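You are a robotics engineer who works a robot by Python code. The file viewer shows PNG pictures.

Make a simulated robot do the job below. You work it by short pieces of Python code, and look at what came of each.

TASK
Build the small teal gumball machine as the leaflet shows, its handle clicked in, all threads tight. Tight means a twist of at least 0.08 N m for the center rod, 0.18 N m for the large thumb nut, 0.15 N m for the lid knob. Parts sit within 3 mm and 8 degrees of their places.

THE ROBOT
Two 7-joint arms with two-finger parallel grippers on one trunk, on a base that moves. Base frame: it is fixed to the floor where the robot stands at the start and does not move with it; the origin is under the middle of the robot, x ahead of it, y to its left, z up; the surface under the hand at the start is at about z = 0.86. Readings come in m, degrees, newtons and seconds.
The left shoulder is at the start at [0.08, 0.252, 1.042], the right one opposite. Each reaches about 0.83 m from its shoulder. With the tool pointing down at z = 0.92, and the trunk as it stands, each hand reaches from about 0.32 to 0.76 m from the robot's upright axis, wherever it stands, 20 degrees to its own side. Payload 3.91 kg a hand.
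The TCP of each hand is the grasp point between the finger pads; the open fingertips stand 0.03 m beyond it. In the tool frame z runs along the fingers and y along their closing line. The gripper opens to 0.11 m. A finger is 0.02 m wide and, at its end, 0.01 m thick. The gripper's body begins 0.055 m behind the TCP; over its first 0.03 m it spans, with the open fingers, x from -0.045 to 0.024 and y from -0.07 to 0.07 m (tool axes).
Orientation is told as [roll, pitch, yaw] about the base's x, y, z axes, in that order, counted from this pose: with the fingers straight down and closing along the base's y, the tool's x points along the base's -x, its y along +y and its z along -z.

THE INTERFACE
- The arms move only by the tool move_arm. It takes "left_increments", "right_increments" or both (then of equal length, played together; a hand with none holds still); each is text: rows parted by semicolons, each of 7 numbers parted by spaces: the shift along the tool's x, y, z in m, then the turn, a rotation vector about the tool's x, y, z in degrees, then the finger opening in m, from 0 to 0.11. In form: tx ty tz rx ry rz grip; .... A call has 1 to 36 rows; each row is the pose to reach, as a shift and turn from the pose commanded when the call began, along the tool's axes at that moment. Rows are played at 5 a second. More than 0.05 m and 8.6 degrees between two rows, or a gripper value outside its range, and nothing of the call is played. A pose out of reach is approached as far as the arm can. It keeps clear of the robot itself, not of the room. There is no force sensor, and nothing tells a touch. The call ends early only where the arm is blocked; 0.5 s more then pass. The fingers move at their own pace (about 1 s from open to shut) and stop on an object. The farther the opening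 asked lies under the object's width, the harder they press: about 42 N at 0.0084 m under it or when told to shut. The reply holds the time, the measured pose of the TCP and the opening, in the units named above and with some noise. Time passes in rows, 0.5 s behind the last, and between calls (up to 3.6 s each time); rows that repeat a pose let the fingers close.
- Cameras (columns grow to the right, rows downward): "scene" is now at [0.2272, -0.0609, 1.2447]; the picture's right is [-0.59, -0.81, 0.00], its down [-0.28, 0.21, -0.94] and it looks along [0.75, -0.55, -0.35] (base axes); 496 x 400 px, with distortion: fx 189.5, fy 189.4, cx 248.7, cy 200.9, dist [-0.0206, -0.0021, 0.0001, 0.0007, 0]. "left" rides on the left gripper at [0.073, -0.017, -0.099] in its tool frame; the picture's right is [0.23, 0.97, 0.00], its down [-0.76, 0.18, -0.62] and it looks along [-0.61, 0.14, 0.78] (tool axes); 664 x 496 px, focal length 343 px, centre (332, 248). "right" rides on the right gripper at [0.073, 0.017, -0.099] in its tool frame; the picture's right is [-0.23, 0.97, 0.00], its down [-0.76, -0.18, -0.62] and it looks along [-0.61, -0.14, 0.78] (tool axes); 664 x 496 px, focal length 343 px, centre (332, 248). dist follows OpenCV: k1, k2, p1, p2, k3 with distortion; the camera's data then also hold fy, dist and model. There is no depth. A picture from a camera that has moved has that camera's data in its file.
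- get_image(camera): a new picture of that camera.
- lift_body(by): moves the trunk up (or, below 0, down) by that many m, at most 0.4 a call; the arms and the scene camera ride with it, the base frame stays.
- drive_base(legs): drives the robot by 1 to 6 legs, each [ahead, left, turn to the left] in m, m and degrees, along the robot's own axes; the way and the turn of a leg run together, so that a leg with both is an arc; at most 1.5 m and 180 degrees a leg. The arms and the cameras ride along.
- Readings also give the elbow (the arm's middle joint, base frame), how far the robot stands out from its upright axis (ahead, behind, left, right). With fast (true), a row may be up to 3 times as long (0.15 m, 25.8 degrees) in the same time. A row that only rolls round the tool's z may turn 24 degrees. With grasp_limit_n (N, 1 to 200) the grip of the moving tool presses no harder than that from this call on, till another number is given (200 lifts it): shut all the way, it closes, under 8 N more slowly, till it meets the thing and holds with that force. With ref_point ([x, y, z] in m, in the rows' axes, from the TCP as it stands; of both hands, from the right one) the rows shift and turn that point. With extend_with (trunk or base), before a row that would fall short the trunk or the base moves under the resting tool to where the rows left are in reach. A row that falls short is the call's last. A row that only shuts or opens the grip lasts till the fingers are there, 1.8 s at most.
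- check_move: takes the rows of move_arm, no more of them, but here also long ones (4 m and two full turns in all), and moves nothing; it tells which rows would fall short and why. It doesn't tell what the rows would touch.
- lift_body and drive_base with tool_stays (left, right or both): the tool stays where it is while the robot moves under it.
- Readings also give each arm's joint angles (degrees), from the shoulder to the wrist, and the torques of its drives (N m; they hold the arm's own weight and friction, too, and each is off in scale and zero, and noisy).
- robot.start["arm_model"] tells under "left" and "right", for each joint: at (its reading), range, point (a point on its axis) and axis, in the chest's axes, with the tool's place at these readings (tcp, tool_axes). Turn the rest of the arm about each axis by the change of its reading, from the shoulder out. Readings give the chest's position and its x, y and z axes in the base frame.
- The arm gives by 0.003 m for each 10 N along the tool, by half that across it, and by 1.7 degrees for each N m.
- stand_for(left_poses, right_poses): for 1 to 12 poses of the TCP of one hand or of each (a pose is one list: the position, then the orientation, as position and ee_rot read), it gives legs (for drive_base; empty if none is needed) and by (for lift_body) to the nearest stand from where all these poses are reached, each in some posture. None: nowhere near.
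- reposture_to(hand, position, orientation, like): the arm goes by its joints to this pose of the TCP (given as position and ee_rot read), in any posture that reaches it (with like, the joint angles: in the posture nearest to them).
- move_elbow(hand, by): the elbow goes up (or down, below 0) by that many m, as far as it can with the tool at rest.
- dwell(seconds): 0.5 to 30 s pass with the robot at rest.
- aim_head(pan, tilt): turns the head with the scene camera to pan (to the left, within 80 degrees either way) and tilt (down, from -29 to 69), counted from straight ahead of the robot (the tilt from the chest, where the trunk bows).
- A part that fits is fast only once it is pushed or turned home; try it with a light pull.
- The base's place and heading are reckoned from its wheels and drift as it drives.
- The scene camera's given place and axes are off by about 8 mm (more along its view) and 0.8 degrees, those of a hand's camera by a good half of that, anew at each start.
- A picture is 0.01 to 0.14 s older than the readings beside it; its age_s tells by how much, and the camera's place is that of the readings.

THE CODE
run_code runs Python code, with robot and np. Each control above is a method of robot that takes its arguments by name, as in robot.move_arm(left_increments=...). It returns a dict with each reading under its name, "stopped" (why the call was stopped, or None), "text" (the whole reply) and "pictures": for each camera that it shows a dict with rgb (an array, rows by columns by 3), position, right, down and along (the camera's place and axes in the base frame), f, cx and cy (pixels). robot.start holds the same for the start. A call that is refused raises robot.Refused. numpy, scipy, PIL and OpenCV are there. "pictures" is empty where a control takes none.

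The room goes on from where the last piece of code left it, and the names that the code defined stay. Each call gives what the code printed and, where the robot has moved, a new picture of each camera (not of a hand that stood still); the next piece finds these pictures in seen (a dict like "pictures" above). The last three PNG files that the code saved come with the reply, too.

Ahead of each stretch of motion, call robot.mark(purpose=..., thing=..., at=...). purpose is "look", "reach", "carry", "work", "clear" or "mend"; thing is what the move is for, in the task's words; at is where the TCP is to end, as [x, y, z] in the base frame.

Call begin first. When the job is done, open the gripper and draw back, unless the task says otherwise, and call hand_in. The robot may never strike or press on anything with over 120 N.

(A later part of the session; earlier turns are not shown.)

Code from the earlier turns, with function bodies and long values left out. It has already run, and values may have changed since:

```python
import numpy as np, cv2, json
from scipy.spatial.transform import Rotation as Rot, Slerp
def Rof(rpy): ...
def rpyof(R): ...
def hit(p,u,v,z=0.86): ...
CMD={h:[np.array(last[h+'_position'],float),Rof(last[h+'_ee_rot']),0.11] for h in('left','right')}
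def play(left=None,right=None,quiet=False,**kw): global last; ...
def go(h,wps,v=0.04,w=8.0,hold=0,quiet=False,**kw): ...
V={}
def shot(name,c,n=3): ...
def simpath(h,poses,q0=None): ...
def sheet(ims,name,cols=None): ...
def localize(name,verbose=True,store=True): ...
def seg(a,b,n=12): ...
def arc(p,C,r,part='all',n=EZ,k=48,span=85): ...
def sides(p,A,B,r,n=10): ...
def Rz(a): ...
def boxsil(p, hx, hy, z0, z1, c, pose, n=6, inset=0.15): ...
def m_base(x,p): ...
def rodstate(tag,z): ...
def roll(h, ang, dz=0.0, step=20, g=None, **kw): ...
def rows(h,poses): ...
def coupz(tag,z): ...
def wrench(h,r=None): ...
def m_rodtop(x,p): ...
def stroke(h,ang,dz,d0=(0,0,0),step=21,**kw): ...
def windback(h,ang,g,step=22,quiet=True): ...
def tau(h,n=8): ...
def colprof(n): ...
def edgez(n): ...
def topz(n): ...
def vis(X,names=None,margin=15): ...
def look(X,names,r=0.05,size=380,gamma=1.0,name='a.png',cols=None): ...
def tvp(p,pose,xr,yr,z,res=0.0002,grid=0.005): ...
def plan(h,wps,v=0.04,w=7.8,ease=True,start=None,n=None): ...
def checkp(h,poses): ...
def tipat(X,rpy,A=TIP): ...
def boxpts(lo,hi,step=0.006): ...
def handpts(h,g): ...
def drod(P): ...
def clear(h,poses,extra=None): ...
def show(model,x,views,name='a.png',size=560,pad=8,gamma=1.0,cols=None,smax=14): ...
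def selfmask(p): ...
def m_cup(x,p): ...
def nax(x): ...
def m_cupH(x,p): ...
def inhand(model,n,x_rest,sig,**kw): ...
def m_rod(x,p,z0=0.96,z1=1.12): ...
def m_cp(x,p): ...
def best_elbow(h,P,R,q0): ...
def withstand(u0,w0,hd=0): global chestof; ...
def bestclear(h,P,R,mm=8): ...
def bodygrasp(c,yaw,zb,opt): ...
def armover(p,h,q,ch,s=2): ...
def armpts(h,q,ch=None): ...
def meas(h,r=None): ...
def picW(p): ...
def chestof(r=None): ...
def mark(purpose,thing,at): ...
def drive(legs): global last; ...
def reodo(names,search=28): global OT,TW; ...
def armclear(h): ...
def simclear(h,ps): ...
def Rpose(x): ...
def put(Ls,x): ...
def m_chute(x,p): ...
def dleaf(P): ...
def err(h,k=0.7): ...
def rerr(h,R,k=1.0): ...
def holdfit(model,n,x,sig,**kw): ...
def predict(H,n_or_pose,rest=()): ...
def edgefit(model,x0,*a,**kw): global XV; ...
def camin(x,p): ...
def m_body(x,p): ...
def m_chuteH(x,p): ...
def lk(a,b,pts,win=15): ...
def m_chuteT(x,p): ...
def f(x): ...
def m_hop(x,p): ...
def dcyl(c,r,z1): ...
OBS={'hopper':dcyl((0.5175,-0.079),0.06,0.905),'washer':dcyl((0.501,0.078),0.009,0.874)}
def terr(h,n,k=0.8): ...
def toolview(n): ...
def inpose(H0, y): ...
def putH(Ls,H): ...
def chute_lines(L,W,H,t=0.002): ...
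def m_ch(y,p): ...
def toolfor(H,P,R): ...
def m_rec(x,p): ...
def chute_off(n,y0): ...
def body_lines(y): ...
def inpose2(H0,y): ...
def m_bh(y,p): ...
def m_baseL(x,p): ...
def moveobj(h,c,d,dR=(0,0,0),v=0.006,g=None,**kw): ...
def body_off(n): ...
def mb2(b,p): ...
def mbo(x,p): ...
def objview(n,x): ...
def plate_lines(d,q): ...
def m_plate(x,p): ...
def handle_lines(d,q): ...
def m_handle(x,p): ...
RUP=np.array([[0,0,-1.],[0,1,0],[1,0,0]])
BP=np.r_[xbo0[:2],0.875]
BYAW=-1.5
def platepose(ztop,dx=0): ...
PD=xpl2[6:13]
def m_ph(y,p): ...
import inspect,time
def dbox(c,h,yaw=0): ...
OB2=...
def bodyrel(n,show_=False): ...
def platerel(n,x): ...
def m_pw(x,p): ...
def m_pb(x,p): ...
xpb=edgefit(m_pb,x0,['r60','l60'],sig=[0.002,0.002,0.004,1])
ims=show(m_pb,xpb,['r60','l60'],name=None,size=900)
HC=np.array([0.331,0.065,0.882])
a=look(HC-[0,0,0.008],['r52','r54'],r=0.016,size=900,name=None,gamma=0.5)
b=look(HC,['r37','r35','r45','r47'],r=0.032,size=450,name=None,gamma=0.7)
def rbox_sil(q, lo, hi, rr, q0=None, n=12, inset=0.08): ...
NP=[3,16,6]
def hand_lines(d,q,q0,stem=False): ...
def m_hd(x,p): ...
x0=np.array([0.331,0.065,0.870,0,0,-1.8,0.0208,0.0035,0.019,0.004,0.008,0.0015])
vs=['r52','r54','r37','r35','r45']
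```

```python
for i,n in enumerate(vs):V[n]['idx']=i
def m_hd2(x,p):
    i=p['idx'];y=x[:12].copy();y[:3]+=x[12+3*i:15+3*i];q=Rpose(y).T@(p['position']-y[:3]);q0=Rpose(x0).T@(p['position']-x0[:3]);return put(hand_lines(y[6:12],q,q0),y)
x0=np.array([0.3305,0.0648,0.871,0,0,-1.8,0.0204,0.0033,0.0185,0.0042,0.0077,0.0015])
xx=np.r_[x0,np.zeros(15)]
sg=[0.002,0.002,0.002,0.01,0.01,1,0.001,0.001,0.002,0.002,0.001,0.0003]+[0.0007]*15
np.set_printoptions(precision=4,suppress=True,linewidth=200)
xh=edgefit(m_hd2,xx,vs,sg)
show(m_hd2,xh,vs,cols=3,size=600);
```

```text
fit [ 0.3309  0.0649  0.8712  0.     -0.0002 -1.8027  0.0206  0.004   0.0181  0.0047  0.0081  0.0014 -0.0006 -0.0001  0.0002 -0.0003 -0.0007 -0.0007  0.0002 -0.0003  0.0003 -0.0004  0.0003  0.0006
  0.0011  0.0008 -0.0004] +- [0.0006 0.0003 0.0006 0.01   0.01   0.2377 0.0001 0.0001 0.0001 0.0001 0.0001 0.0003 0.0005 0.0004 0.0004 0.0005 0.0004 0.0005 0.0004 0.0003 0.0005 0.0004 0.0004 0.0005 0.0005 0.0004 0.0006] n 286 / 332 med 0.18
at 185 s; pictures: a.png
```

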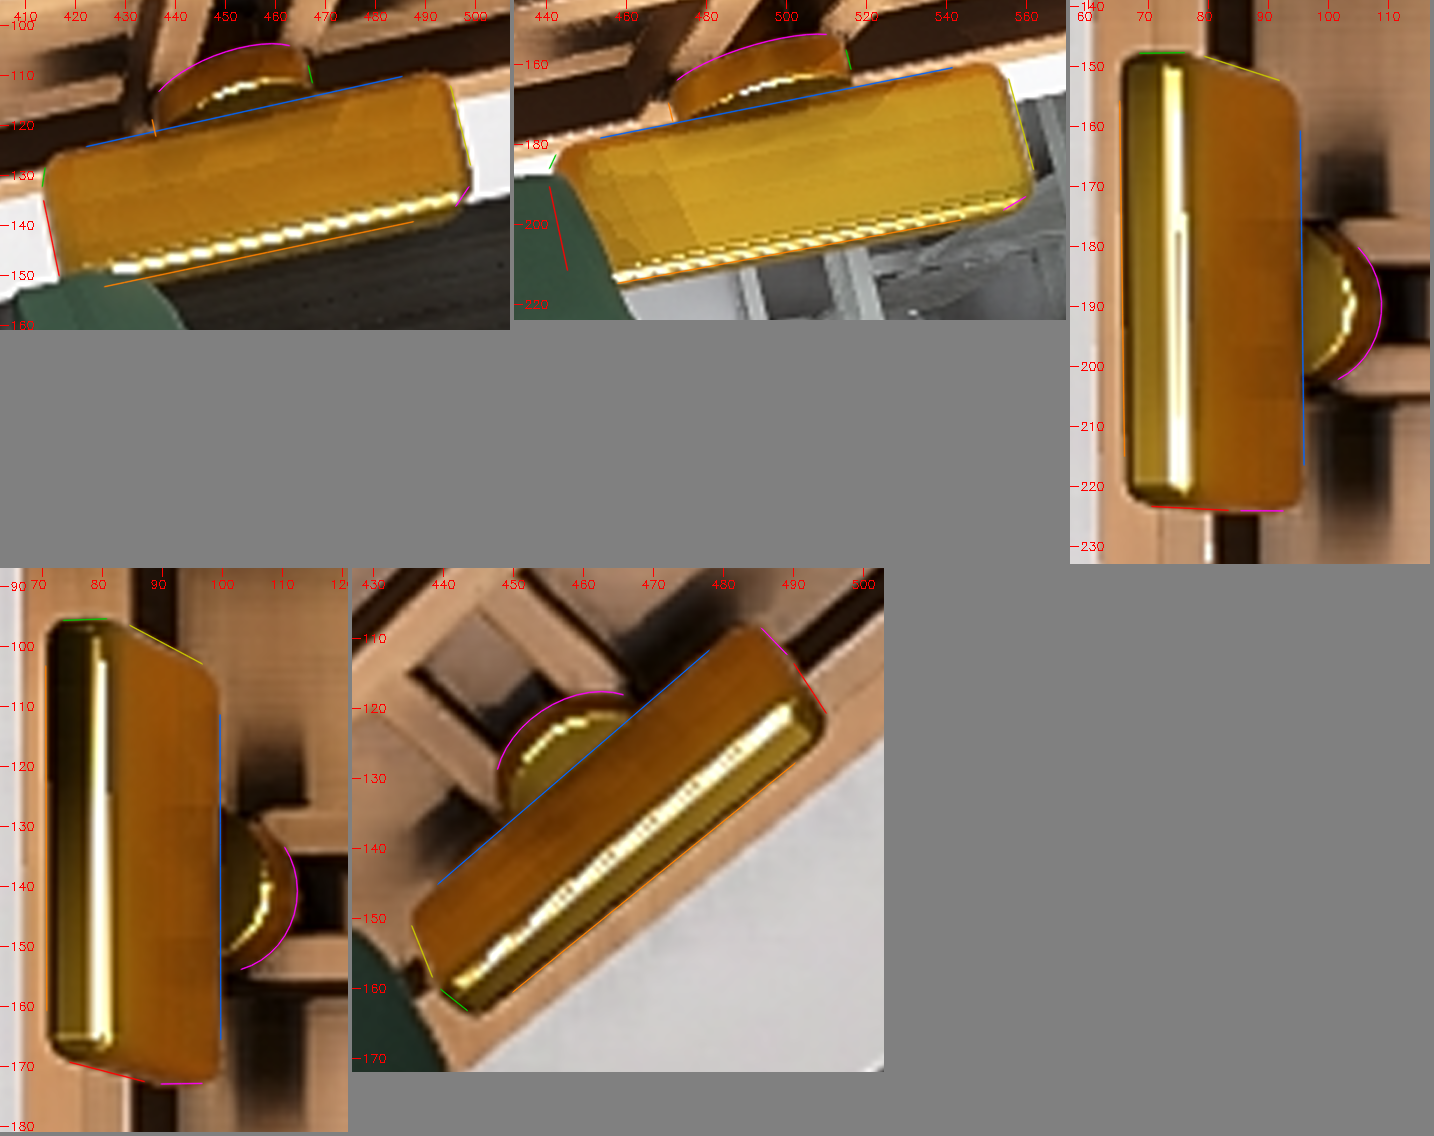

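```python
XH=np.array([0.3308,0.0648,0.8711,0,0,-1.8]);HD=xh[6:12].copy()
BOSS=xpb[:3]+Rz(BYAW)@[-0.0083,0,-0.007]
print('boss face',BOSS)
OB3=dict(OB2);OB3['nut']=dcyl((0.53,0.32),0.013,0.875)
for lean in(25,35,45):
  for xo in(0.0,0.015):
    R=Rof((0,-lean,178.5));X=BP+Rz(BYAW)@[xo,0.052,0.0964-0.008];P=X-R@[0,0,0.017]
    print(lean,xo,P.round(3),bestclear('left',P,R));clear('left',[(P,R,0.02)])
for pl in(47,55,62):
    Rp=Rof((0,pl-90,178.2));Pp=XH[:3]+[0,0,0.0114]-Rp@[0.001,0,0.021]
    H=(Rp.T@(XH[:3]-Pp),Rp.T@Rz(XH[5]));P,R=toolfor(H,BOSS+[0.008,0,0],Rz(BYAW)@RUP)
    print(pl,Pp.round(3),P.round(3),rpyof(R).round(1))
    checkp('right',plan('right',[(CMD['right'][0]+[-0.03,0,0.01],None,None),(P+[-0.025,0,0],R,None),(P,R,None)],v=0.02))
    clear('right',[(Pp,Rp,0.052)],{'gasket':dcyl((0.35,-0.03),0.057,0.877),'washer':OBS['washer'],'hop':OBS['hopper']})
```

```text
boss face [0.3449 0.283  0.9376]
25 0.0 [0.42  0.333 0.979] (np.float64(0.022), [118, 10, -137, 86, 140, -67, -135], [0.35, 0.53, 1.33])
left clearances {'rod-finger': (0.0194, 0), 'rod-body': (-0.0029, 0), 'leaf-body': (0.0324, 0), 'rod-wrist': (0.03, 0)}
25 0.015 [0.435 0.333 0.979] (np.float64(0.024), [117, 9, -137, 82, 141, -69, -137], [0.35, 0.52, 1.33])
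left clearances {'rod-finger': (0.0215, 0), 'rod-body': (0.0008, 0), 'leaf-body': (0.0328, 0)}
35 0.0 [0.423 0.333 0.977] (np.float64(0.013), [113, 7, -137, 76, 147, -78, -142], [0.36, 0.51, 1.31])
left clearances {'rod-finger': (0.0194, 0), 'rod-body': (0.0006, 0), 'leaf-body': (0.0343, 0)}
35 0.015 [0.438 0.333 0.977] (np.float64(0.016), [112, 6, -138, 71, 148, -80, -144], [0.36, 0.5, 1.3])
left clearances {'rod-finger': (0.0227, 0), 'rod-body': (0.0154, 0)}
45 0.0 [0.425 0.333 0.975] (np.float64(0.002), [108, 5, -137, 64, 152, -90, -146], [0.36, 0.5, 1.28])
left clearances {'rod-finger': (0.0194, 0), 'rod-body': (0.0151, 0)}
45 0.015 [0.44  0.332 0.975] (np.float64(0.006), [106, 3, -137, 58, 152, -93, -148], [0.36, 0.49, 1.27])
left clearances {'rod-finger': (0.0242, 0), 'rod-body': (0.0301, 0)}
47 [0.344 0.064 0.899] [0.325 0.284 0.951] [ -0.   47.  178.5]
right 7 rows: every row is in reach
right clearances {'table-finger': (0.0098, 0), 'gasket-finger': (0.002, 0), 'table-cam': (0.0343, 0), 'washer-cam': (0.0292, 0), 'hop-cam': (0.0345, 0)}
55 [0.342 0.064 0.9  ] [0.324 0.284 0.949] [ -0.   55.  178.5]
right 7 rows: every row is in reach
right clearances {'table-finger': (0.01, 0), 'gasket-finger': (0.0023, 0)}
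62 [0.34  0.065 0.902] [0.322 0.284 0.947] [ -0.   62.  178.5]
right 7 rows: every row is in reach
right clearances {'table-finger': (0.0103, 0), 'gasket-finger': (0.0021, 0)}
at 185 s; pictures: scene
```

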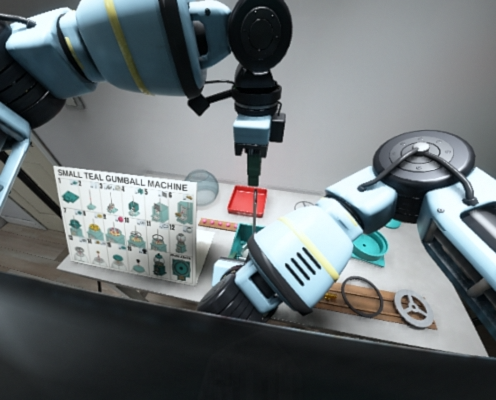

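```python
GC=np.array([0.35,-0.03,0.875])
print(vis(GC))
look(GC,['r37','r35','r45','l56'],r=0.075,size=600,name='a.png',cols=2);
```

```text
[(np.float64(0.24), 'r35', 35), (np.float64(0.48), 'r28', 56), (np.float64(0.5), 'r32', 55), (np.float64(0.79), 'l33', 54), (np.float64(1.07), 'l32', 64)]
at 185 s; pictures: a.png
```

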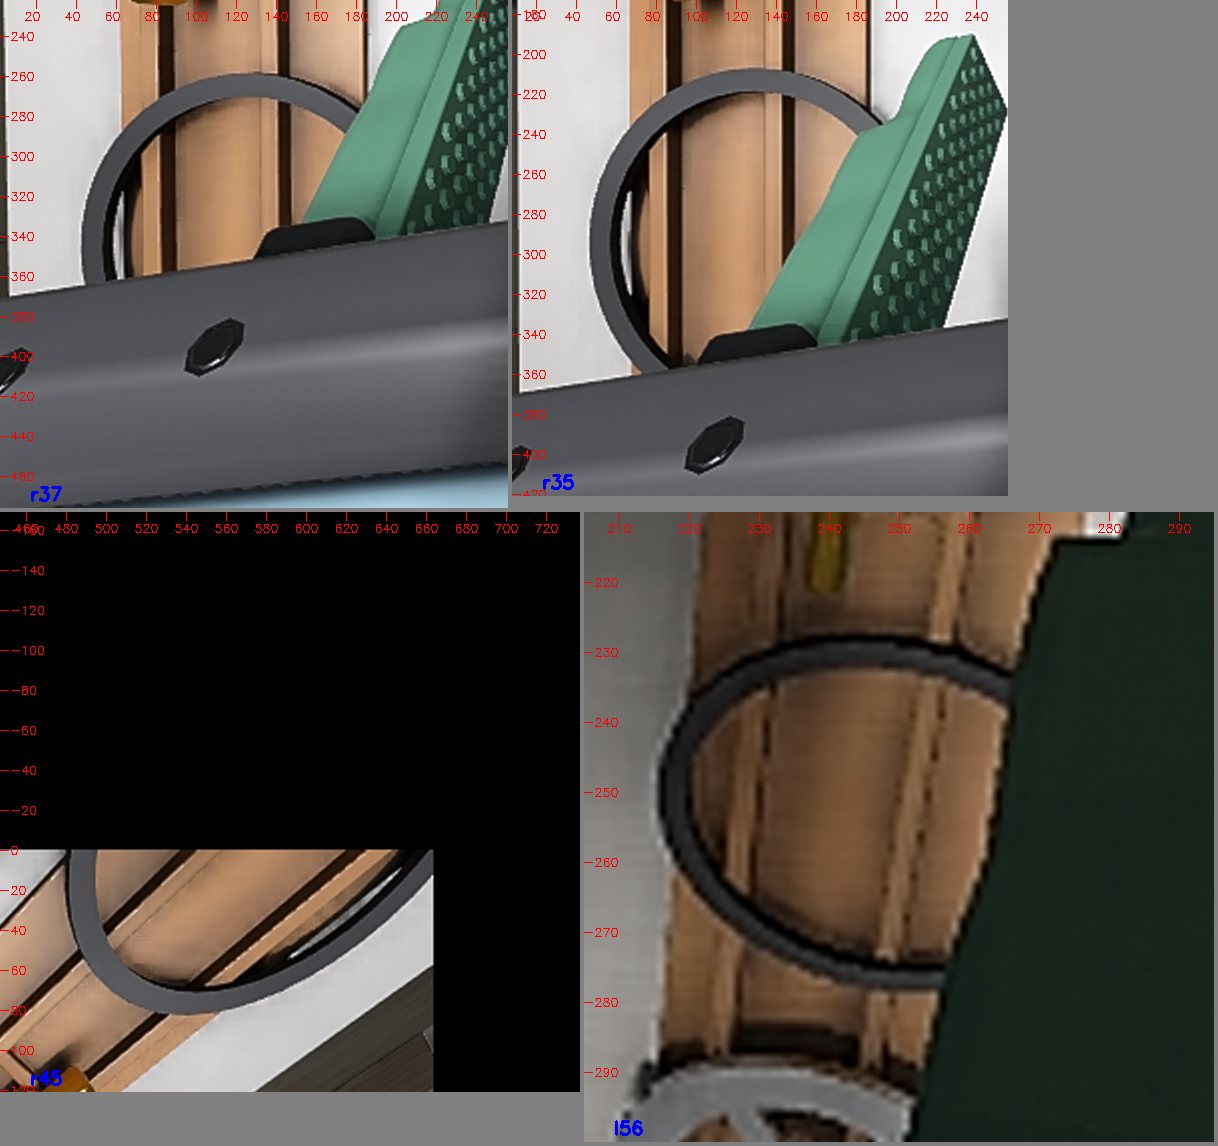

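```python
def m_ring(x,p):
    Ro,Ri,h=x[6:9];n=Rpose(x)[:,2];c=lambda z:x[:3]+n*z
    return [arc(p,c(h),Ro,'far',n=n,span=88,k=72),arc(p,c(0),Ro,'near',n=n,span=70,k=72),arc(p,c(h),Ri,n=n,k=72)]
p=V['r35'];print([hit(p,*uv,0.875).round(4) for uv in[(128,207),(47,295),(128,219),(57,295)]])
x0=np.array([0.331,-0.035,0.871,0,0,0,0.055,0.048,0.004])
for s in((12,8,6,4),(4,3,2,1.5)):x0=edgefit(m_ring,x0,['r35','r37','r45','r52','l56'],[0.004,0.004,0.001,0.01,0.01,0.01,0.003,0.003,0.002],search=s)
xg=x0;show(m_ring,xg,['r35','r37','r45','r52','l56'],cols=3,size=600);
res=[]
p0,R0,_=CMD['left']
for (bx,by) in[(0.0,0.052),(-0.02,0.052),(0.02,0.052),(0.0,-0.052),(0.02,-0.052)]:
  for lean in(10,20,30):
    for ld in(0,30,60,-30,-60):
      for yaw in(-90,-120,-150,-180,-60):
        A=Rot.from_rotvec(lean*np.array([-np.sin(np.radians(ld)),np.cos(np.radians(ld)),0]),degrees=True).as_matrix();R=A@Rof((0,0,yaw))
        P=BP+Rz(BYAW)@[bx,by,0.0964+0.01*np.sin(np.radians(lean))]-R@[0,0,0.03]
        Q=np.vstack(list(handpts('left',0.004).values()))@R.T+P;c=min(drod(Q).min(),dleaf(Q).min())
        if c<0.012:continue
        q,e,el,d=simpath('left',plan('left',[(P+[0,0,0.15],R,None),(P,R,None)],v=0.08,w=16))[-1];S,rad,_=armpts('left',q)
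        res.append((round(min(c,d,(drod(S)-rad).min()),3),round(c,3),round(d,3),bx,by,lean,ld,yaw,np.round(e,3),q.round(0).astype(int).tolist()))
res.sort(key=lambda r:-r[0])
for r in res[:14]:print(r)
```

```text
[array([0.3493, 0.0238, 0.875 ]), array([ 0.2947, -0.0284,  0.875 ]), array([0.3491, 0.0166, 0.875 ]), array([ 0.3013, -0.0285,  0.875 ])]
fit [ 0.3417 -0.0299  0.8735  0.0019 -0.0019  0.      0.0474  0.0458  0.0032] +- [0.0001 0.0001 0.0002 0.01   0.01   0.01   0.0001 0.0001 0.0002] n 241 / 670 med 1.24
fit [ 0.3451 -0.0311  0.8752  0.0023 -0.0021  0.      0.0485  0.0481  0.0026] +- [0.0002 0.0001 0.0002 0.01   0.01   0.01   0.0002 0.0001 0.0002] n 156 / 670 med 0.5
(np.float64(0.01), np.float64(0.015), np.float64(0.01), 0.02, -0.052, 30, 0, -60, np.float64(0.0), [92, 3, -93, 61, 111, -99, -91])
(np.float64(0.004), np.float64(0.018), np.float64(0.004), 0.02, 0.052, 30, -30, -60, np.float64(0.0), [96, 12, -100, 73, 106, -105, -88])
(np.float64(0.004), np.float64(0.018), np.float64(0.004), 0.02, -0.052, 30, 0, -90, np.float64(0.0), [90, 3, -90, 61, 108, -101, -120])
(np.float64(0.001), np.float64(0.012), np.float64(0.001), 0.02, 0.052, 30, -30, -90, np.float64(0.0), [95, 12, -98, 73, 104, -106, -118])
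(np.float64(0.001), np.float64(0.02), np.float64(0.009), 0.02, -0.052, 20, 0, -120, np.float64(0.0), [91, 7, -89, 73, 100, -95, -143])
(np.float64(-0.0), np.float64(0.034), np.float64(-0.0), 0.02, -0.052, 30, 0, -120, np.float64(0.0), [89, 3, -87, 61, 105, -102, -149])
(np.float64(-0.001), np.float64(0.022), np.float64(-0.001), 0.02, 0.052, 10, 60, -180, np.float64(0.101), [85, 32, -82, 103, 86, -87, -172])
(np.float64(-0.001), np.float64(0.022), np.float64(0.004), 0.02, -0.052, 20, 0, -150, np.float64(0.002), [89, 7, -86, 73, 98, -97, -172])
(np.float64(-0.002), np.float64(0.012), np.float64(-0.002), 0.0, 0.052, 10, 30, -180, np.float64(0.093), [82, 30, -79, 103, 86, -94, -172])
(np.float64(-0.003), np.float64(0.022), np.float64(-0.003), 0.02, 0.052, 20, 0, -60, np.float64(0.0), [94, 23, -94, 85, 103, -93, -88])
(np.float64(-0.004), np.float64(0.016), np.float64(-0.004), 0.0, -0.052, 30, 0, -120, np.float64(0.0), [88, 5, -87, 68, 105, -101, -145])
(np.float64(-0.006), np.float64(0.013), np.float64(-0.006), 0.02, 0.052, 20, 30, -60, np.float64(0.0), [92, 29, -91, 91, 103, -85, -90])
(np.float64(-0.009), np.float64(0.026), np.float64(-0.009), 0.02, 0.052, 10, 30, -180, np.float64(0.104), [83, 29, -79, 98, 86, -94, -172])
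(np.float64(-0.01), np.float64(0.016), np.float64(-0.01), 0.02, 0.052, 10, 0, -180, np.float64(0.101), [85, 26, -81, 95, 86, -98, -172])
at 185 s; pictures: a.png
```

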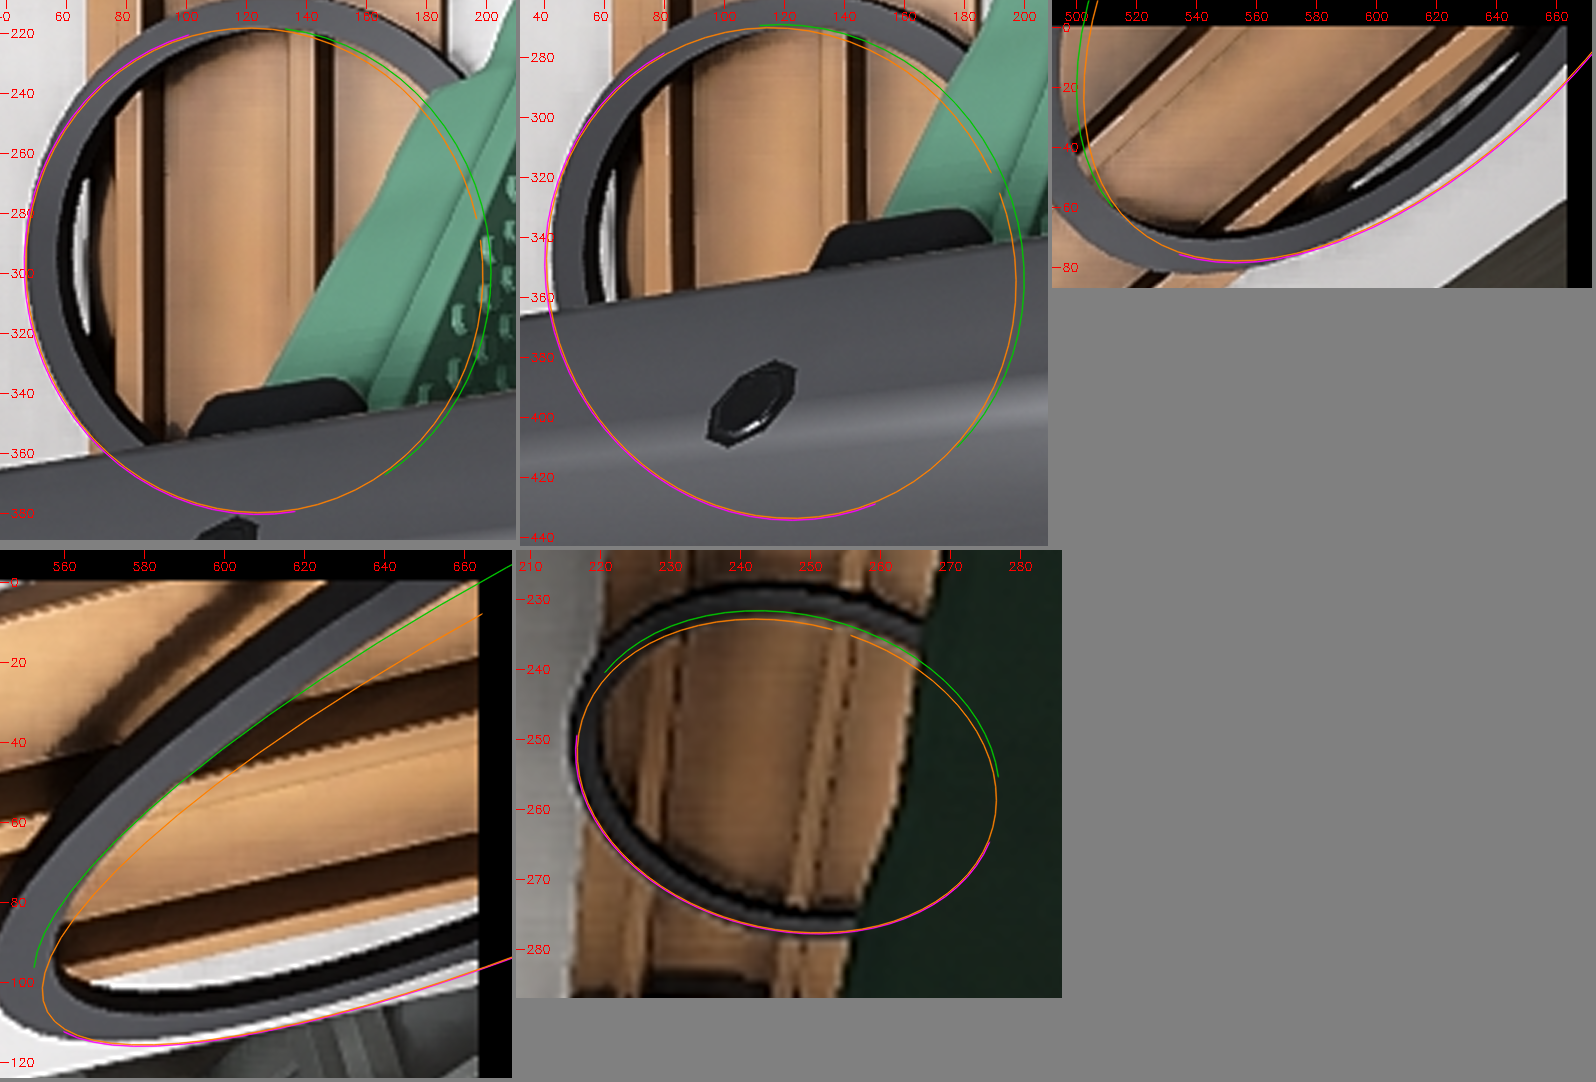

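```python
x0=np.array([0.3485,-0.030,0.8712,0,0,0,0.054,0.047,0.004])
xg=edgefit(m_ring,x0,['r35','r37','r45','r52','l56'],[0.002,0.002,0.001,0.01,0.01,0.01,0.001,0.001,0.002],search=(3,3,2,1.5))
show(m_ring,xg,['r35','r37','r45','r52','l56'],cols=3,size=600);
OB4=dict(OB2);OB4.update({'gasket':dcyl(xg[:2],xg[6],xg[2]+xg[8]),'washer':OBS['washer'],'hop':OBS['hopper'],'boss':dbox((0.349,0.283,0.9376),(0.005,0.009,0.009))})
Rp=Rof((0,-35,178.2));Pp=XH[:3]+[0,0,0.0114]-Rp@[0.0012,0,0.0205]
HH0=(Rp.T@(XH[:3]-Pp),Rp.T@Rz(XH[5]));print(Pp,HH0)
p,R,g=CMD['right']
pp=plan('right',[(p+[-0.014,0,0.02],None,None,0.015),((0.315,0.19,1.035),(0,15,178.2),0.06),((0.335,0.085,0.985),(0,-25,178.2),0.052),(Pp+[0.008,0.001,0.032],Rp,0.052,0.025)],v=0.035,w=7.5)
clear('right',pp,OB4);checkp('right',pp);simclear('right',pp)
clear('right',[(Pp,Rp,0.050)],OB4)
```

```text
fit [ 0.3486 -0.03    0.8716  0.0003 -0.0003  0.      0.0538  0.0468  0.0038] +- [0.0001 0.0001 0.0001 0.01   0.01   0.01   0.0001 0.0001 0.0001] n 243 / 670 med 0.24
[0.3426 0.0656 0.8993] (array([ 0.0012, -0.0065,  0.0298]), array([[-0.    , -1.    , -0.    ],
       [-0.8192,  0.    ,  0.5736],
       [-0.5736,  0.    , -0.8192]]))
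right clearances {'table-finger': (0.0255, 22), 'body-finger': (0.003, 0), 'boss-finger': (0.0342, 0)}
right 23 rows: right hand would fall short: row 11, 12, 13, 14, 15, 16, 17, 18 (row 11: joint 6, 7 at its end (1 is at the shoulder); short by 0.004 m and 4.0 degrees; another posture of the arm reaches the last pose; with extend_with the robot looks for a place from which the rows are in reach)
right sim min leaf/rod [0.175 0.096] end [0.319 0.167] q [ 58.  32. -61.  97. -92. 115. 155.] elbow [ 0.26 -0.17  1.07]
right clearances {'table-finger': (-0.0059, 0), 'gasket-finger': (0.0315, 0)}
at 185 s; pictures: scene, a.png
```

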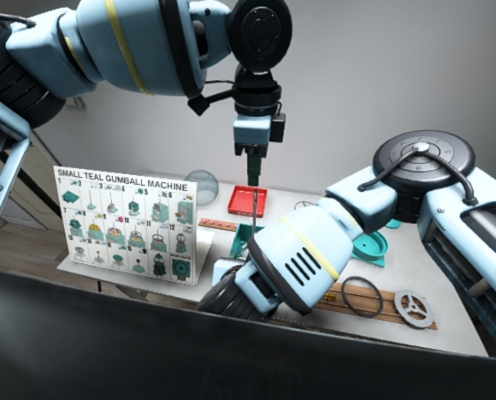

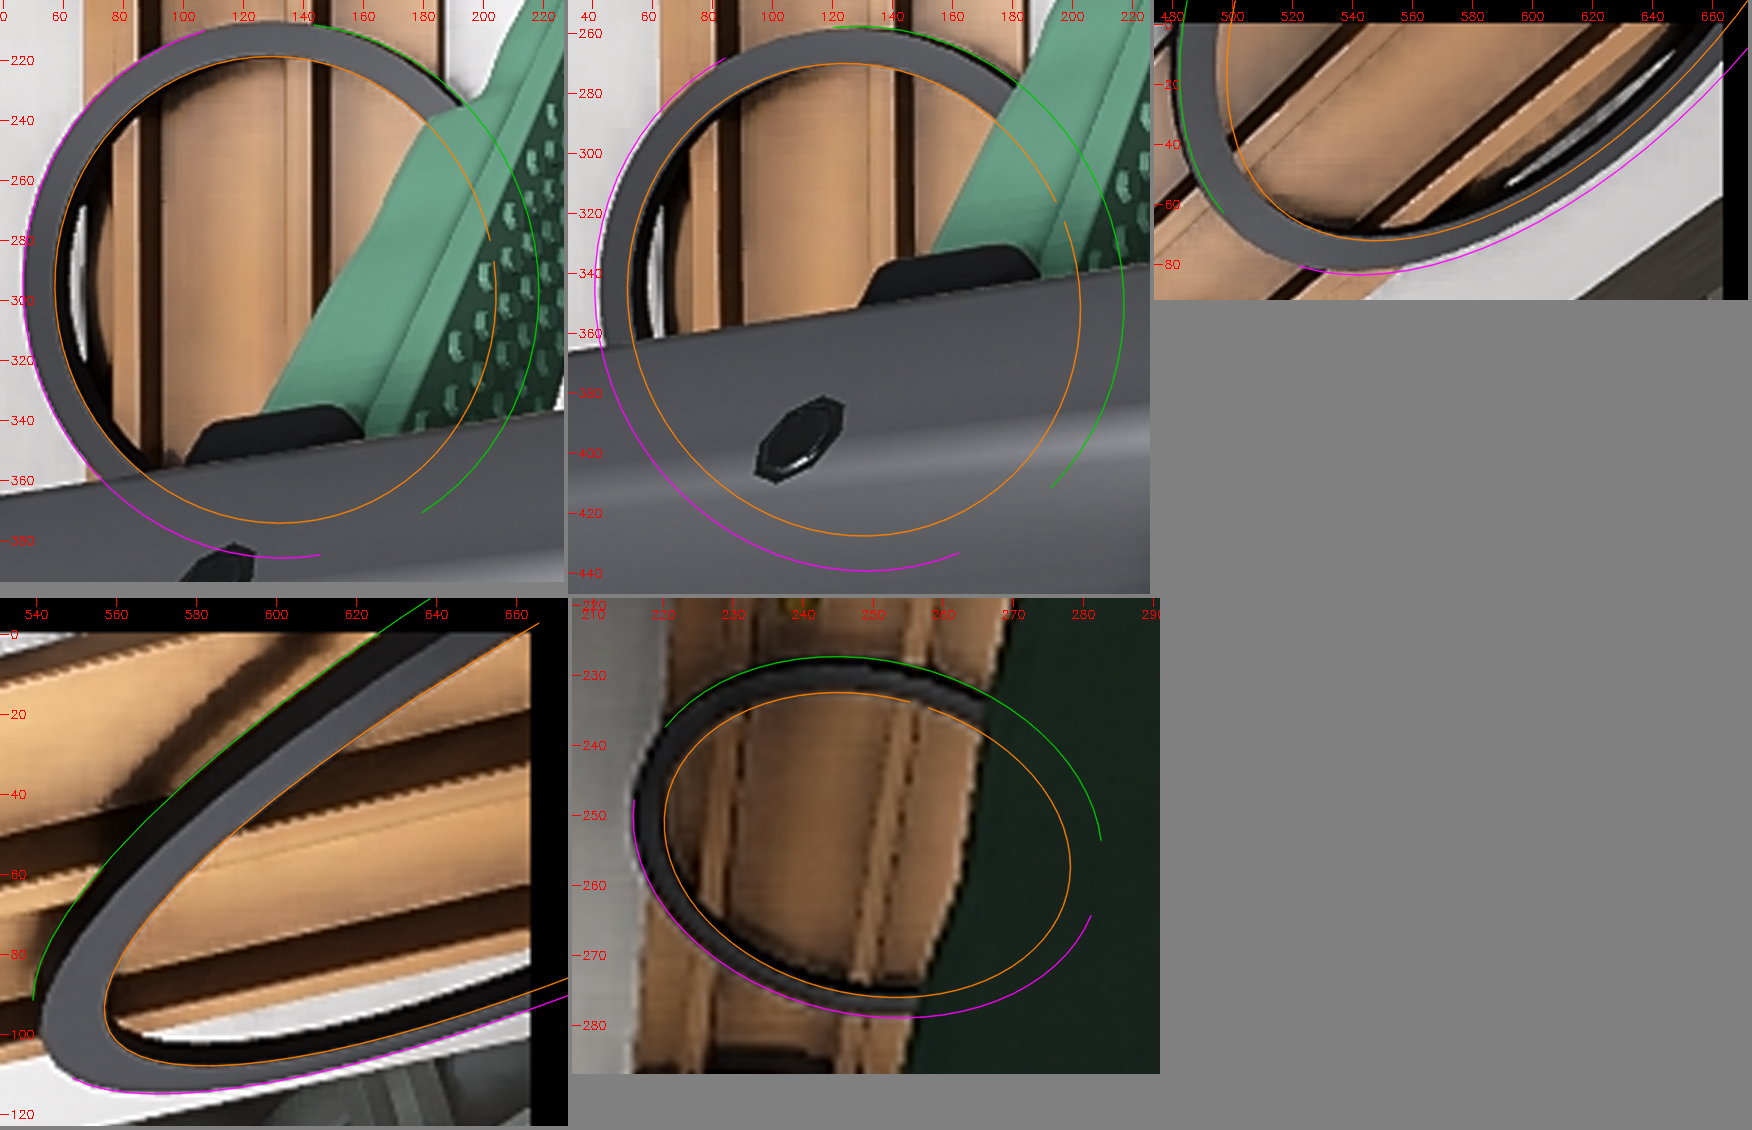

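```python
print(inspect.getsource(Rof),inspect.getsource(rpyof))
R0=np.diag([-1.,1,-1])
print(rpyof(meas('right')[1]),rpyof(CMD['right'][1]),rpyof(CMD['left'][1]),meas('left')[0])
import types,dis,builtins
def usedglobals():
    U=set()
    def rec(co):
        for i in dis.get_instructions(co):
            if i.opname=='LOAD_GLOBAL':U.add(i.argval)
        for k in co.co_consts:
            if isinstance(k,types.CodeType):rec(k)
    for n,f in list(globals().items()):
        if isinstance(f,types.FunctionType) and f.__globals__ is globals():rec(f.__code__)
    return sorted(u for u in U if u in globals() and not callable(globals()[u]) and not isinstance(globals()[u],types.ModuleType))
print(usedglobals())
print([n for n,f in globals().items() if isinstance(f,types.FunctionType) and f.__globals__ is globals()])
```

```text
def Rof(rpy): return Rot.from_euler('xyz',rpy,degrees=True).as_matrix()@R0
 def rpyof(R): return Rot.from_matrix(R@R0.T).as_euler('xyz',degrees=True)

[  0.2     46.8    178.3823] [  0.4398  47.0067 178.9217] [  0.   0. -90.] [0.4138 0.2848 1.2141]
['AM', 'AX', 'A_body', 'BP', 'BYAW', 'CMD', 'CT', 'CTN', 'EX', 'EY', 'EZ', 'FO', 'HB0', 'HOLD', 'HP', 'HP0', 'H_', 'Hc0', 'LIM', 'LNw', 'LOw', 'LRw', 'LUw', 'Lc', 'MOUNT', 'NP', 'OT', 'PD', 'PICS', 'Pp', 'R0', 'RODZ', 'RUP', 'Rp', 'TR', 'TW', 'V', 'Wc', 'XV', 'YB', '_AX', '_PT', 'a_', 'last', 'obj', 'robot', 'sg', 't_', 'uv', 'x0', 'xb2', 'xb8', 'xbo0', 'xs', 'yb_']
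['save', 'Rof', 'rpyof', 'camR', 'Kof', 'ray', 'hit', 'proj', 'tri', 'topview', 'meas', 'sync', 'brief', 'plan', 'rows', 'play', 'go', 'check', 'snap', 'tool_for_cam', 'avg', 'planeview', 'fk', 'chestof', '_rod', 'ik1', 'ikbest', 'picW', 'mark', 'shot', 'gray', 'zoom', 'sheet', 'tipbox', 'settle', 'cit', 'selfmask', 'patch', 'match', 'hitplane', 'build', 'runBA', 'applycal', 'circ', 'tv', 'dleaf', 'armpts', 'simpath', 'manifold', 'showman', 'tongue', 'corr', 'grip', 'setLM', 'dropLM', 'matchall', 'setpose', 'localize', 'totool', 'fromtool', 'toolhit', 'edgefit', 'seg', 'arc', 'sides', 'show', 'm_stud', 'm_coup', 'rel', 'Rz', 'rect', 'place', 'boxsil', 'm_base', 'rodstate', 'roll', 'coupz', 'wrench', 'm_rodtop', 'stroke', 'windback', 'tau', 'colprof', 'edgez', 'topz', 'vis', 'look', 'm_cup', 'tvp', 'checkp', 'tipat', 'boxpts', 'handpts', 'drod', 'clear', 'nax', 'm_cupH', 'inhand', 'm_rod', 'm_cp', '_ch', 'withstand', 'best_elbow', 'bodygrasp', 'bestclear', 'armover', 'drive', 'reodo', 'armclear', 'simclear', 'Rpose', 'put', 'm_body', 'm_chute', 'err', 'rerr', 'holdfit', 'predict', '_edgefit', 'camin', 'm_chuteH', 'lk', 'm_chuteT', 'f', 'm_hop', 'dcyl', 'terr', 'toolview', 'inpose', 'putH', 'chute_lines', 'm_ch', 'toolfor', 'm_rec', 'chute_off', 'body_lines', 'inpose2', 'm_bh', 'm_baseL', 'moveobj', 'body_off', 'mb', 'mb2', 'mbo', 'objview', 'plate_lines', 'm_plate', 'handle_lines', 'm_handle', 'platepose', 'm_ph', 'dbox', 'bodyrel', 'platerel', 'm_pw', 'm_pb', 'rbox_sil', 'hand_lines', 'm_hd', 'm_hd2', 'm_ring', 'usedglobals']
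at 185 s; pictures: none, as the robot has not moved
```

```python
import pickle
_K=['R0','EX','EY','EZ','LOw','LRw','LUw','LNw','MOUNT','LIM','CTN','RUP','_AX','_PT']
_SUM={k:repr(globals()[k]) for k in _K}
def guard():
    for k in _K: assert repr(globals()[k])==_SUM[k],k
_play=play
def play(*a,**k):
    guard();return _play(*a,**k)
def search_left():
  res=[];Q0=np.vstack(list(handpts('left',0.004).values()))
  for (bx,by) in[(0.0,0.052),(-0.02,0.052),(0.02,0.052),(0.0,-0.052),(0.02,-0.052)]:
   for lean in(10,20,30):
    for ld in(0,30,60,-30,-60):
      for yaw in(-90,-120,-150,-60,-30):
        A=Rot.from_rotvec(lean*np.array([-np.sin(np.radians(ld)),np.cos(np.radians(ld)),0]),degrees=True).as_matrix();R=A@Rof((0,0,yaw))
        P=BP+Rz(BYAW)@[bx,by,0.0964+0.01*np.sin(np.radians(lean))]-R@[0,0,0.03]
        Q=Q0@R.T+P;c=min(drod(Q).min(),dleaf(Q).min())
        if c<0.012:continue
        q,e,el,d=simpath('left',plan('left',[(P+[0,0,0.15],R,None),(P,R,None)],v=0.08,w=16))[-1];S,rad,_=armpts('left',q)
        res.append((float(round(min(c,d,(drod(S)-rad).min()),3)),float(round(c,3)),float(round(d,3)),bx,by,lean,ld,yaw,float(np.round(e,3)),q.round(0).astype(int).tolist()))
  res.sort(key=lambda r:-r[0])
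  for r in res[:8]:print(r)
search_left()
Rp=Rof((0,-35,178.2));Pp=XH[:3]+[0,0,0.0114]-Rp@[0.0012,0,0.0205]
HH0=(Rp.T@(XH[:3]-Pp),Rp.T@Rz(XH[5]));print(Pp,HH0)
p,R,g=CMD['right']
pp=plan('right',[(p+[-0.014,0,0.02],None,None,0.015),((0.315,0.19,1.035),(0,15,178.2),0.06),((0.335,0.085,0.985),(0,-25,178.2),0.052),(Pp+[0.008,0.001,0.032],Rp,0.052,0.025)],v=0.035,w=7.5)
clear('right',pp,OB4);checkp('right',pp);simclear('right',pp)
clear('right',[(Pp,Rp,0.050)],OB4)
```

```text
(0.016, 0.026, 0.024, 0.02, -0.052, 30, 0, -90, 0.0, [96, 2, -101, 61, 118, -95, -32])
(0.015, 0.015, 0.033, -0.02, 0.052, 10, 60, -90, 0.0, [101, 35, -102, 112, 94, -72, -14])
(0.015, 0.019, 0.016, 0.02, -0.052, 30, 0, -120, 0.0, [94, 2, -97, 61, 114, -97, -61])
(0.013, 0.013, 0.035, -0.02, 0.052, 10, 60, -60, 0.0, [104, 34, -106, 112, 95, -69, 15])
(0.01, 0.017, 0.01, 0.02, 0.052, 20, 30, -30, 0.0, [103, 28, -107, 91, 114, -75, 27])
(0.01, 0.017, 0.01, 0.02, 0.052, 30, 0, -30, 0.0, [102, 17, -110, 74, 122, -90, 22])
(0.01, 0.015, 0.01, 0.02, -0.052, 30, 0, -150, 0.0, [92, 3, -93, 61, 111, -99, -91])
(0.009, 0.019, 0.022, 0.0, -0.052, 30, 0, -90, 0.0, [96, 4, -101, 68, 118, -93, -28])
[0.3416 0.0645 0.9   ] (array([0.0077, 0.    , 0.0298]), array([[ 0.8192, -0.    , -0.5736],
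       [-0.    , -1.    ,  0.    ],
       [-0.5736,  0.    , -0.8192]]))
right clearances {'body-finger': (0.0027, 0), 'gasket-finger': (0.0268, 14), 'boss-finger': (0.034, 0)}
right 15 rows: every row is in reach
right sim min leaf/rod [0.175 0.096] end [0.32  0.168] q [  91.   36. -106.   97.  -69.   86.   60.] elbow [ 0.31 -0.18  1.2 ]
right clearances {'table-finger': (0.0097, 0), 'gasket-finger': (0.0062, 0)}
at 185 s; pictures: scene
```

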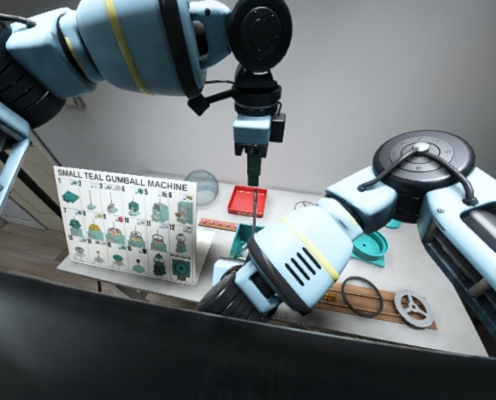

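```python
def search_left2():
  res=[];Q0=np.vstack(list(handpts('left',0.004).values()))
  Pr,Rr=toolfor(HH0,BOSS,Rz(BYAW)@RUP);QR=np.vstack(list(handpts('right',0.06).values()))@Rr.T+Pr
  from scipy.spatial import cKDTree
  T=cKDTree(QR)
  for (bx,by) in[(-0.035,0.052),(-0.025,0.052),(-0.015,0.052),(-0.025,0.056)]:
   for lean in(4,8,12):
    for ld in(30,60,90,120):
      for yaw in(-105,-90,-75,-60):
        A=Rot.from_rotvec(lean*np.array([-np.sin(np.radians(ld)),np.cos(np.radians(ld)),0]),degrees=True).as_matrix();R=A@Rof((0,0,yaw))
        P=BP+Rz(BYAW)@[bx,by,0.0964]-R@[0,0,0.03]
        Q=Q0@R.T+P;c=(drod(Q).min(),dleaf(Q).min(),T.query(Q)[0].min())
        if min(c)<0.012:continue
        q,e,el,d=simpath('left',plan('left',[(P+[0,0,0.15],R,None),(P,R,None)],v=0.08,w=16))[-1];S,rad,_=armpts('left',q)
        res.append((float(round(min(min(c),d-0.005,(drod(S)-rad).min()),3)),np.round(c,3).tolist(),float(round(d,3)),bx,by,lean,ld,yaw,float(np.round(e,3)),q.round(0).astype(int).tolist()))
  res.sort(key=lambda r:-r[0])
  for r in res[:10]:print(r)
search_left2()
```

```text
(0.025, [0.025, 0.027, 0.029], 0.06, -0.035, 0.052, 8, 120, -60, 0.0, [106, 34, -109, 122, 83, -67, 28])
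(0.025, [0.025, 0.027, 0.028], 0.05, -0.025, 0.052, 12, 120, -75, 0.0, [103, 37, -106, 122, 79, -66, 12])
(0.023, [0.023, 0.025, 0.037], 0.036, -0.035, 0.052, 12, 60, -75, 0.0, [101, 36, -103, 115, 94, -69, 1])
(0.023, [0.023, 0.024, 0.038], 0.044, -0.015, 0.052, 12, 120, -75, 0.0, [103, 37, -106, 120, 80, -66, 10])
(0.023, [0.023, 0.025, 0.038], 0.042, -0.025, 0.056, 8, 90, -75, 0.0, [103, 36, -105, 117, 88, -69, 6])
(0.023, [0.023, 0.03, 0.031], 0.051, -0.025, 0.056, 8, 120, -75, 0.0, [105, 35, -107, 120, 83, -68, 11])
(0.023, [0.024, 0.023, 0.046], 0.028, -0.025, 0.056, 12, 60, -75, 0.0, [101, 36, -103, 113, 95, -70, -1])
(0.023, [0.026, 0.023, 0.037], 0.034, -0.025, 0.056, 12, 90, -90, 0.0, [100, 39, -102, 118, 87, -67, -11])
(0.023, [0.023, 0.033, 0.03], 0.047, -0.025, 0.056, 12, 120, -90, 0.0, [102, 38, -105, 122, 79, -67, -4])
(0.023, [0.029, 0.023, 0.03], 0.047, -0.025, 0.056, 12, 120, -75, 0.0, [103, 38, -106, 122, 79, -66, 11])
at 185 s; pictures: none, as the robot has not moved
```

```python
from scipy.spatial import cKDTree
def leanR(lean,ld,yaw):return Rot.from_rotvec(lean*np.array([-np.sin(np.radians(ld)),np.cos(np.radians(ld)),0]),degrees=True).as_matrix()@Rof((0,0,yaw))
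def hands(pl,pr):
    n=max(len(pl),len(pr));o=[]
    for i in range(n):
        a=pl[min(i,len(pl)-1)];b=pr[min(i,len(pr)-1)]
        o.append(cKDTree(np.vstack(list(handpts('left',max(a[2],0.004)).values()))@a[1].T+a[0]).query(np.vstack(list(handpts('right',max(b[2],0.004)).values()))@b[1].T+b[0])[0].min())
    print('hand to hand',round(min(o),3),int(np.argmin(o)));return min(o)
RL=leanR(9,105,-75);PL=BP+Rz(BYAW)@[-0.027,0.053,0.0964]-RL@[0,0,0.03]
pl=plan('left',[(PL-RL@[0,0,0.19],RL,0.0,0.02),(PL-RL@[0,0,0.03],RL,0.0,0.025),(PL-RL@[0,0,0.008],RL,0.0,0.012)],v=0.03)
clear('left',pl,OB2);simclear('left',pl);r_=checkp('left',pl);d_=hands(pl,pp)
if d_>0.03 and 'every row' in r_['text']:
    mark('reach','handle',Pp)
    play(left=pl,right=pp)
    armclear('left');shot('r61','right');shot('l61','left');localize('r61',store=False);localize('l61',store=False)
```

```text
left clearances {'rod-finger': (0.0211, 0), 'body-finger': (0.0072, 13), 'rod-body': (0.0241, 13), 'leaf-body': (0.0279, 11), 'rod-wrist': (0.0336, 13)}
left sim min leaf/rod [0.05  0.034] end [0.05  0.034] q [ 104.   36. -105.  120.   85.  -69.    9.] elbow [0.31 0.66 1.26]
left 14 rows: every row is in reach
hand to hand 0.065 0
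left W pos [0.3854 0.3398 1.0085] rot [ -0.2  -9.1 -74.9] grip 0.0 | err mm [ 0.7 -0.9 -0.4] deg [-0.15  0.16  0.05]
   q [104.0, 36.1, -105.3, 119.1, 85.7, -68.0, 8.2] tau [15.6, 0.55, 7.98, 0.37, 0.02, 0.11, 0.02] elbow [0.313 0.663 1.264]
right W pos [0.3484 0.0652 0.9325] rot [ -0.3 -35.  177.9] grip 0.0518 | err mm [-1.1 -0.2  0.5] deg [ 0.25 -0.01 -0.49]
   q [89.5, 36.1, -104.4, 97.5, -69.5, 86.9, 60.2] tau [23.73, -0.15, 7.07, 3.42, 0.55, 0.4, 0.01] elbow [ 0.311 -0.188  1.194]
t 189.1 stopped None {"left joints allow a turn about the tool's z of": [180.0, -160.0], "right joints allow a turn about the tool's z of": [130.0, -230.0]} chest [0.007 0.237 1.255] base [0.0954, 0.2139, -19.7]
left arm: leaf 0.049 rod 0.033
r61 few landmarks 0
l61 n 18 in 10 med 0.8 true tcp [0.3858 0.3403 1.0082] -read mm [ 0.4  0.6 -0.3] deg [-0.04 -0.04  0.09] sd [0.5 0.4 0.5]
at 189 s; pictures: scene, right, left
```

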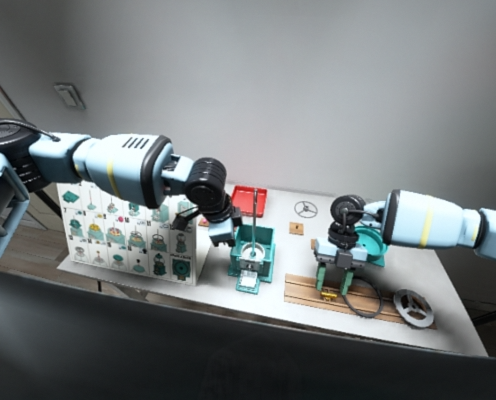

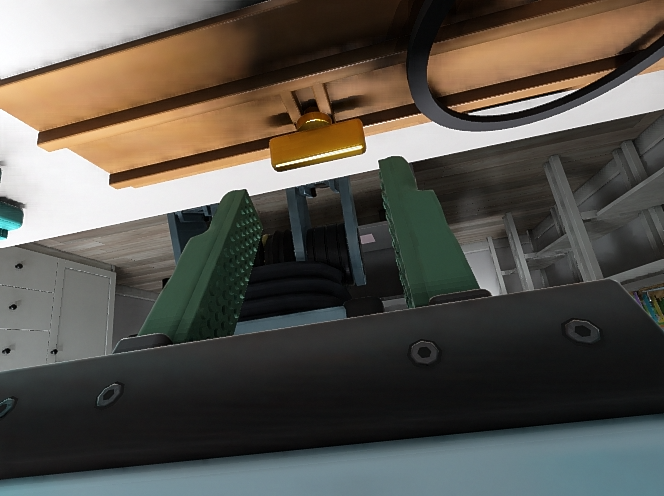

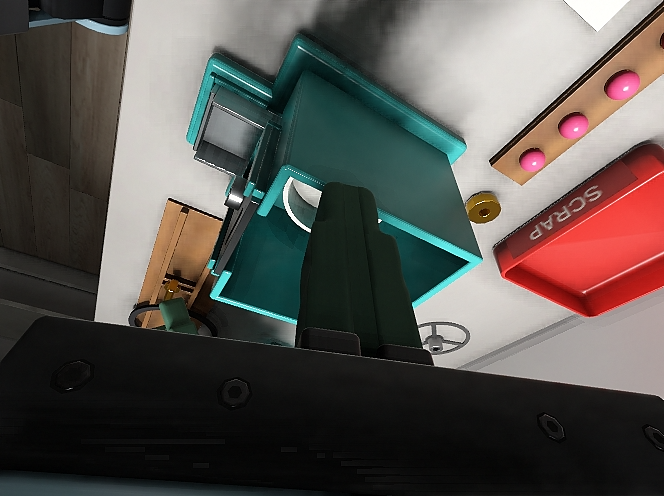

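```python
def m_hd(x,p):
    q=Rpose(x).T@(p['position']-x[:3]);return put(hand_lines(HD,q,camin(x,p)+0),x)
x61=edgefit(m_hd,XH,['r61'],[0.001,0.002,0.0015,0.01,0.01,0.5])
show(m_hd,x61,['r61'],size=900)
print(x61[:3]-XH[:3],meas('right')[0]-V['r61']['tool'][0],V['r61']['tool'][0]-CMD['right'][0])
```

```text
fit [ 0.3297  0.0636  0.8703  0.0001 -0.     -1.6187] +- [0.0004 0.0001 0.0003 0.01   0.01   0.3998] n 46 / 70 med 0.19
[-0.0011 -0.0012 -0.0008] [0. 0. 0.] [-0.0011 -0.0002  0.0005]
at 189 s; pictures: a.png
```

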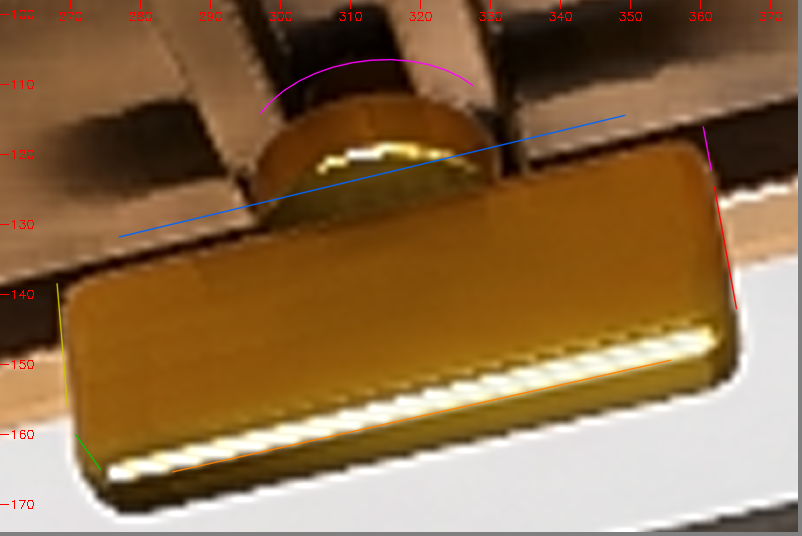

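```python
def yellowview(p):
    q=dict(p);h=cv2.cvtColor(p['rgb'],cv2.COLOR_RGB2HSV).astype(float);r=p['rgb'].astype(float)
    m=np.clip((1-r[...,2]/(r[...,0]+4)-0.6)/0.25,0,1)*np.clip((r[...,0]-35)/30,0,1)
    q['rgb']=np.repeat((m*255).astype(np.uint8)[...,None],3,2);q.pop('sm',None);return q
yv=yellowview(V['r61'])
x61=edgefit(m_hd,XH+[-0.001,-0.001,0.001,0,0,0],[yv],[0.001,0.002,0.0015,0.01,0.01,0.5],search=(6,4,3,2))
x61=edgefit(m_hd,x61,['r61'],[0.0007,0.002,0.0015,0.01,0.01,0.5],search=(2,1.5,1.5))
show(m_hd,x61,['r61',yv],size=900)
print(x61[:3]-XH[:3])
```

```text
fit [ 0.3276  0.064   0.871   0.     -0.     -1.8565] +- [0.0003 0.0001 0.0002 0.01   0.01   0.3696] n 66 / 70 med 0.28
fit [ 0.3291  0.0636  0.8725  0.0001 -0.0001 -1.8278] +- [0.0003 0.0001 0.0002 0.01   0.01   0.3524] n 61 / 70 med 0.28
[-0.0017 -0.0012  0.0014]
at 189 s; pictures: a.png
```

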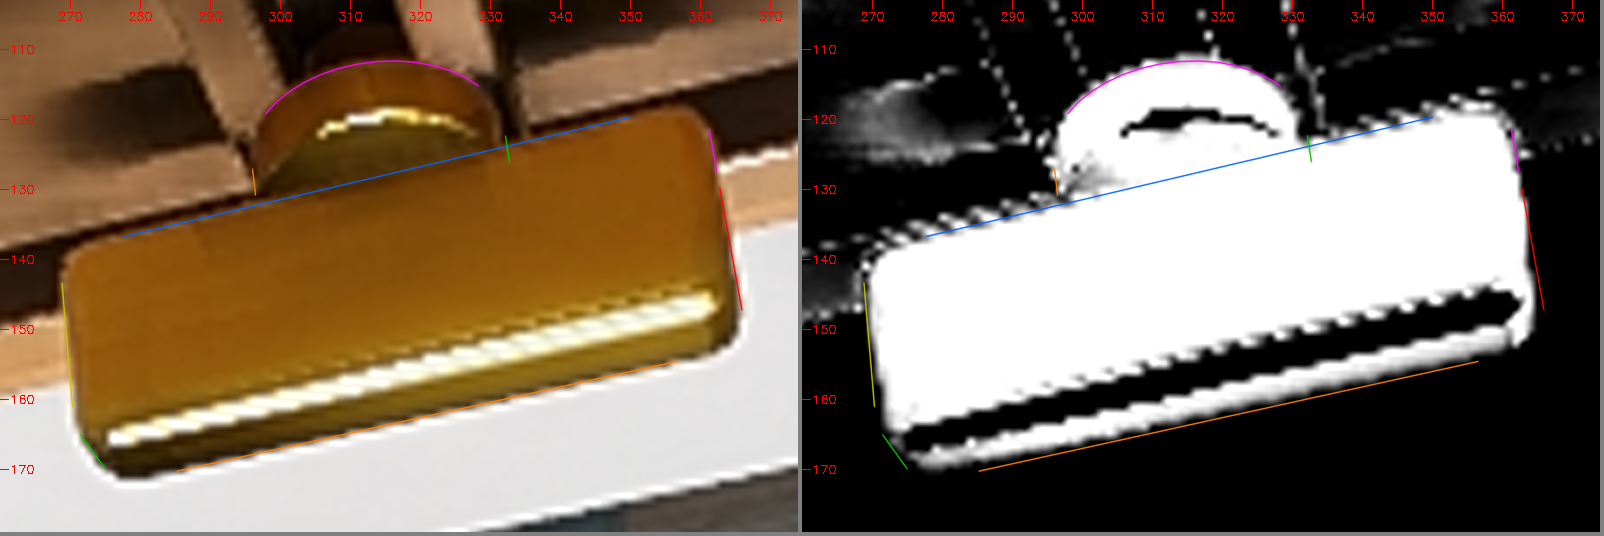

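```python
Pt=Pp+[-0.0006,-0.0008,0.0008]
go('right',[(Pt+[0.002,0,0.008],Rp,0.050,0.012),(Pt,Rp,0.050,0.005)])
shot('r62','right')
def m_hh(y,p):
    H=inpose2(HH0,y[:4]);H0=HH0;return putH(hand_lines(HD,H[1].T@(p['position']-H[0]),H0[1].T@(p['position']-H0[0])),H)
t=toolview('r62');y=edgefit(m_hh,np.zeros(4),[yellowview(t)],[0.002,0.001,0.3,0.002],search=(6,4,3,2),usemask=False)
y=edgefit(m_hh,y,[t],[0.002,0.002,0.3,0.002],search=(2,1.5,1.5),usemask=False)
show(m_hh,y,[t],size=1000,pad=40);
```

```text
right W pos [0.3414 0.066  0.9036] rot [ -0.3 -35.  178. ] grip 0.0497 | err mm [0.5 2.4 2.8] deg [ 0.25 -0.01 -0.39]
   q [87.3, 35.4, -106.9, 96.6, -71.3, 83.5, 59.2] tau [23.24, 1.74, 7.32, 3.78, 0.39, 0.26, -0.09] elbow [ 0.309 -0.187  1.181]
t 190.4 stopped None {"right joints allow a turn about the tool's z of": [130.0, -230.0]} chest [0.006 0.237 1.255] base [0.0954, 0.2139, -19.7]
fit [0.0006 0.0047 0.0337 0.0013] +- [0.0002 0.0003 0.298  0.0001] n 68 / 70 med 0.55
fit [0.0014 0.0022 0.0243 0.0016] +- [0.0002 0.0004 0.2982 0.0001] n 49 / 70 med 0.19
at 190 s; pictures: scene, right, a.png
```

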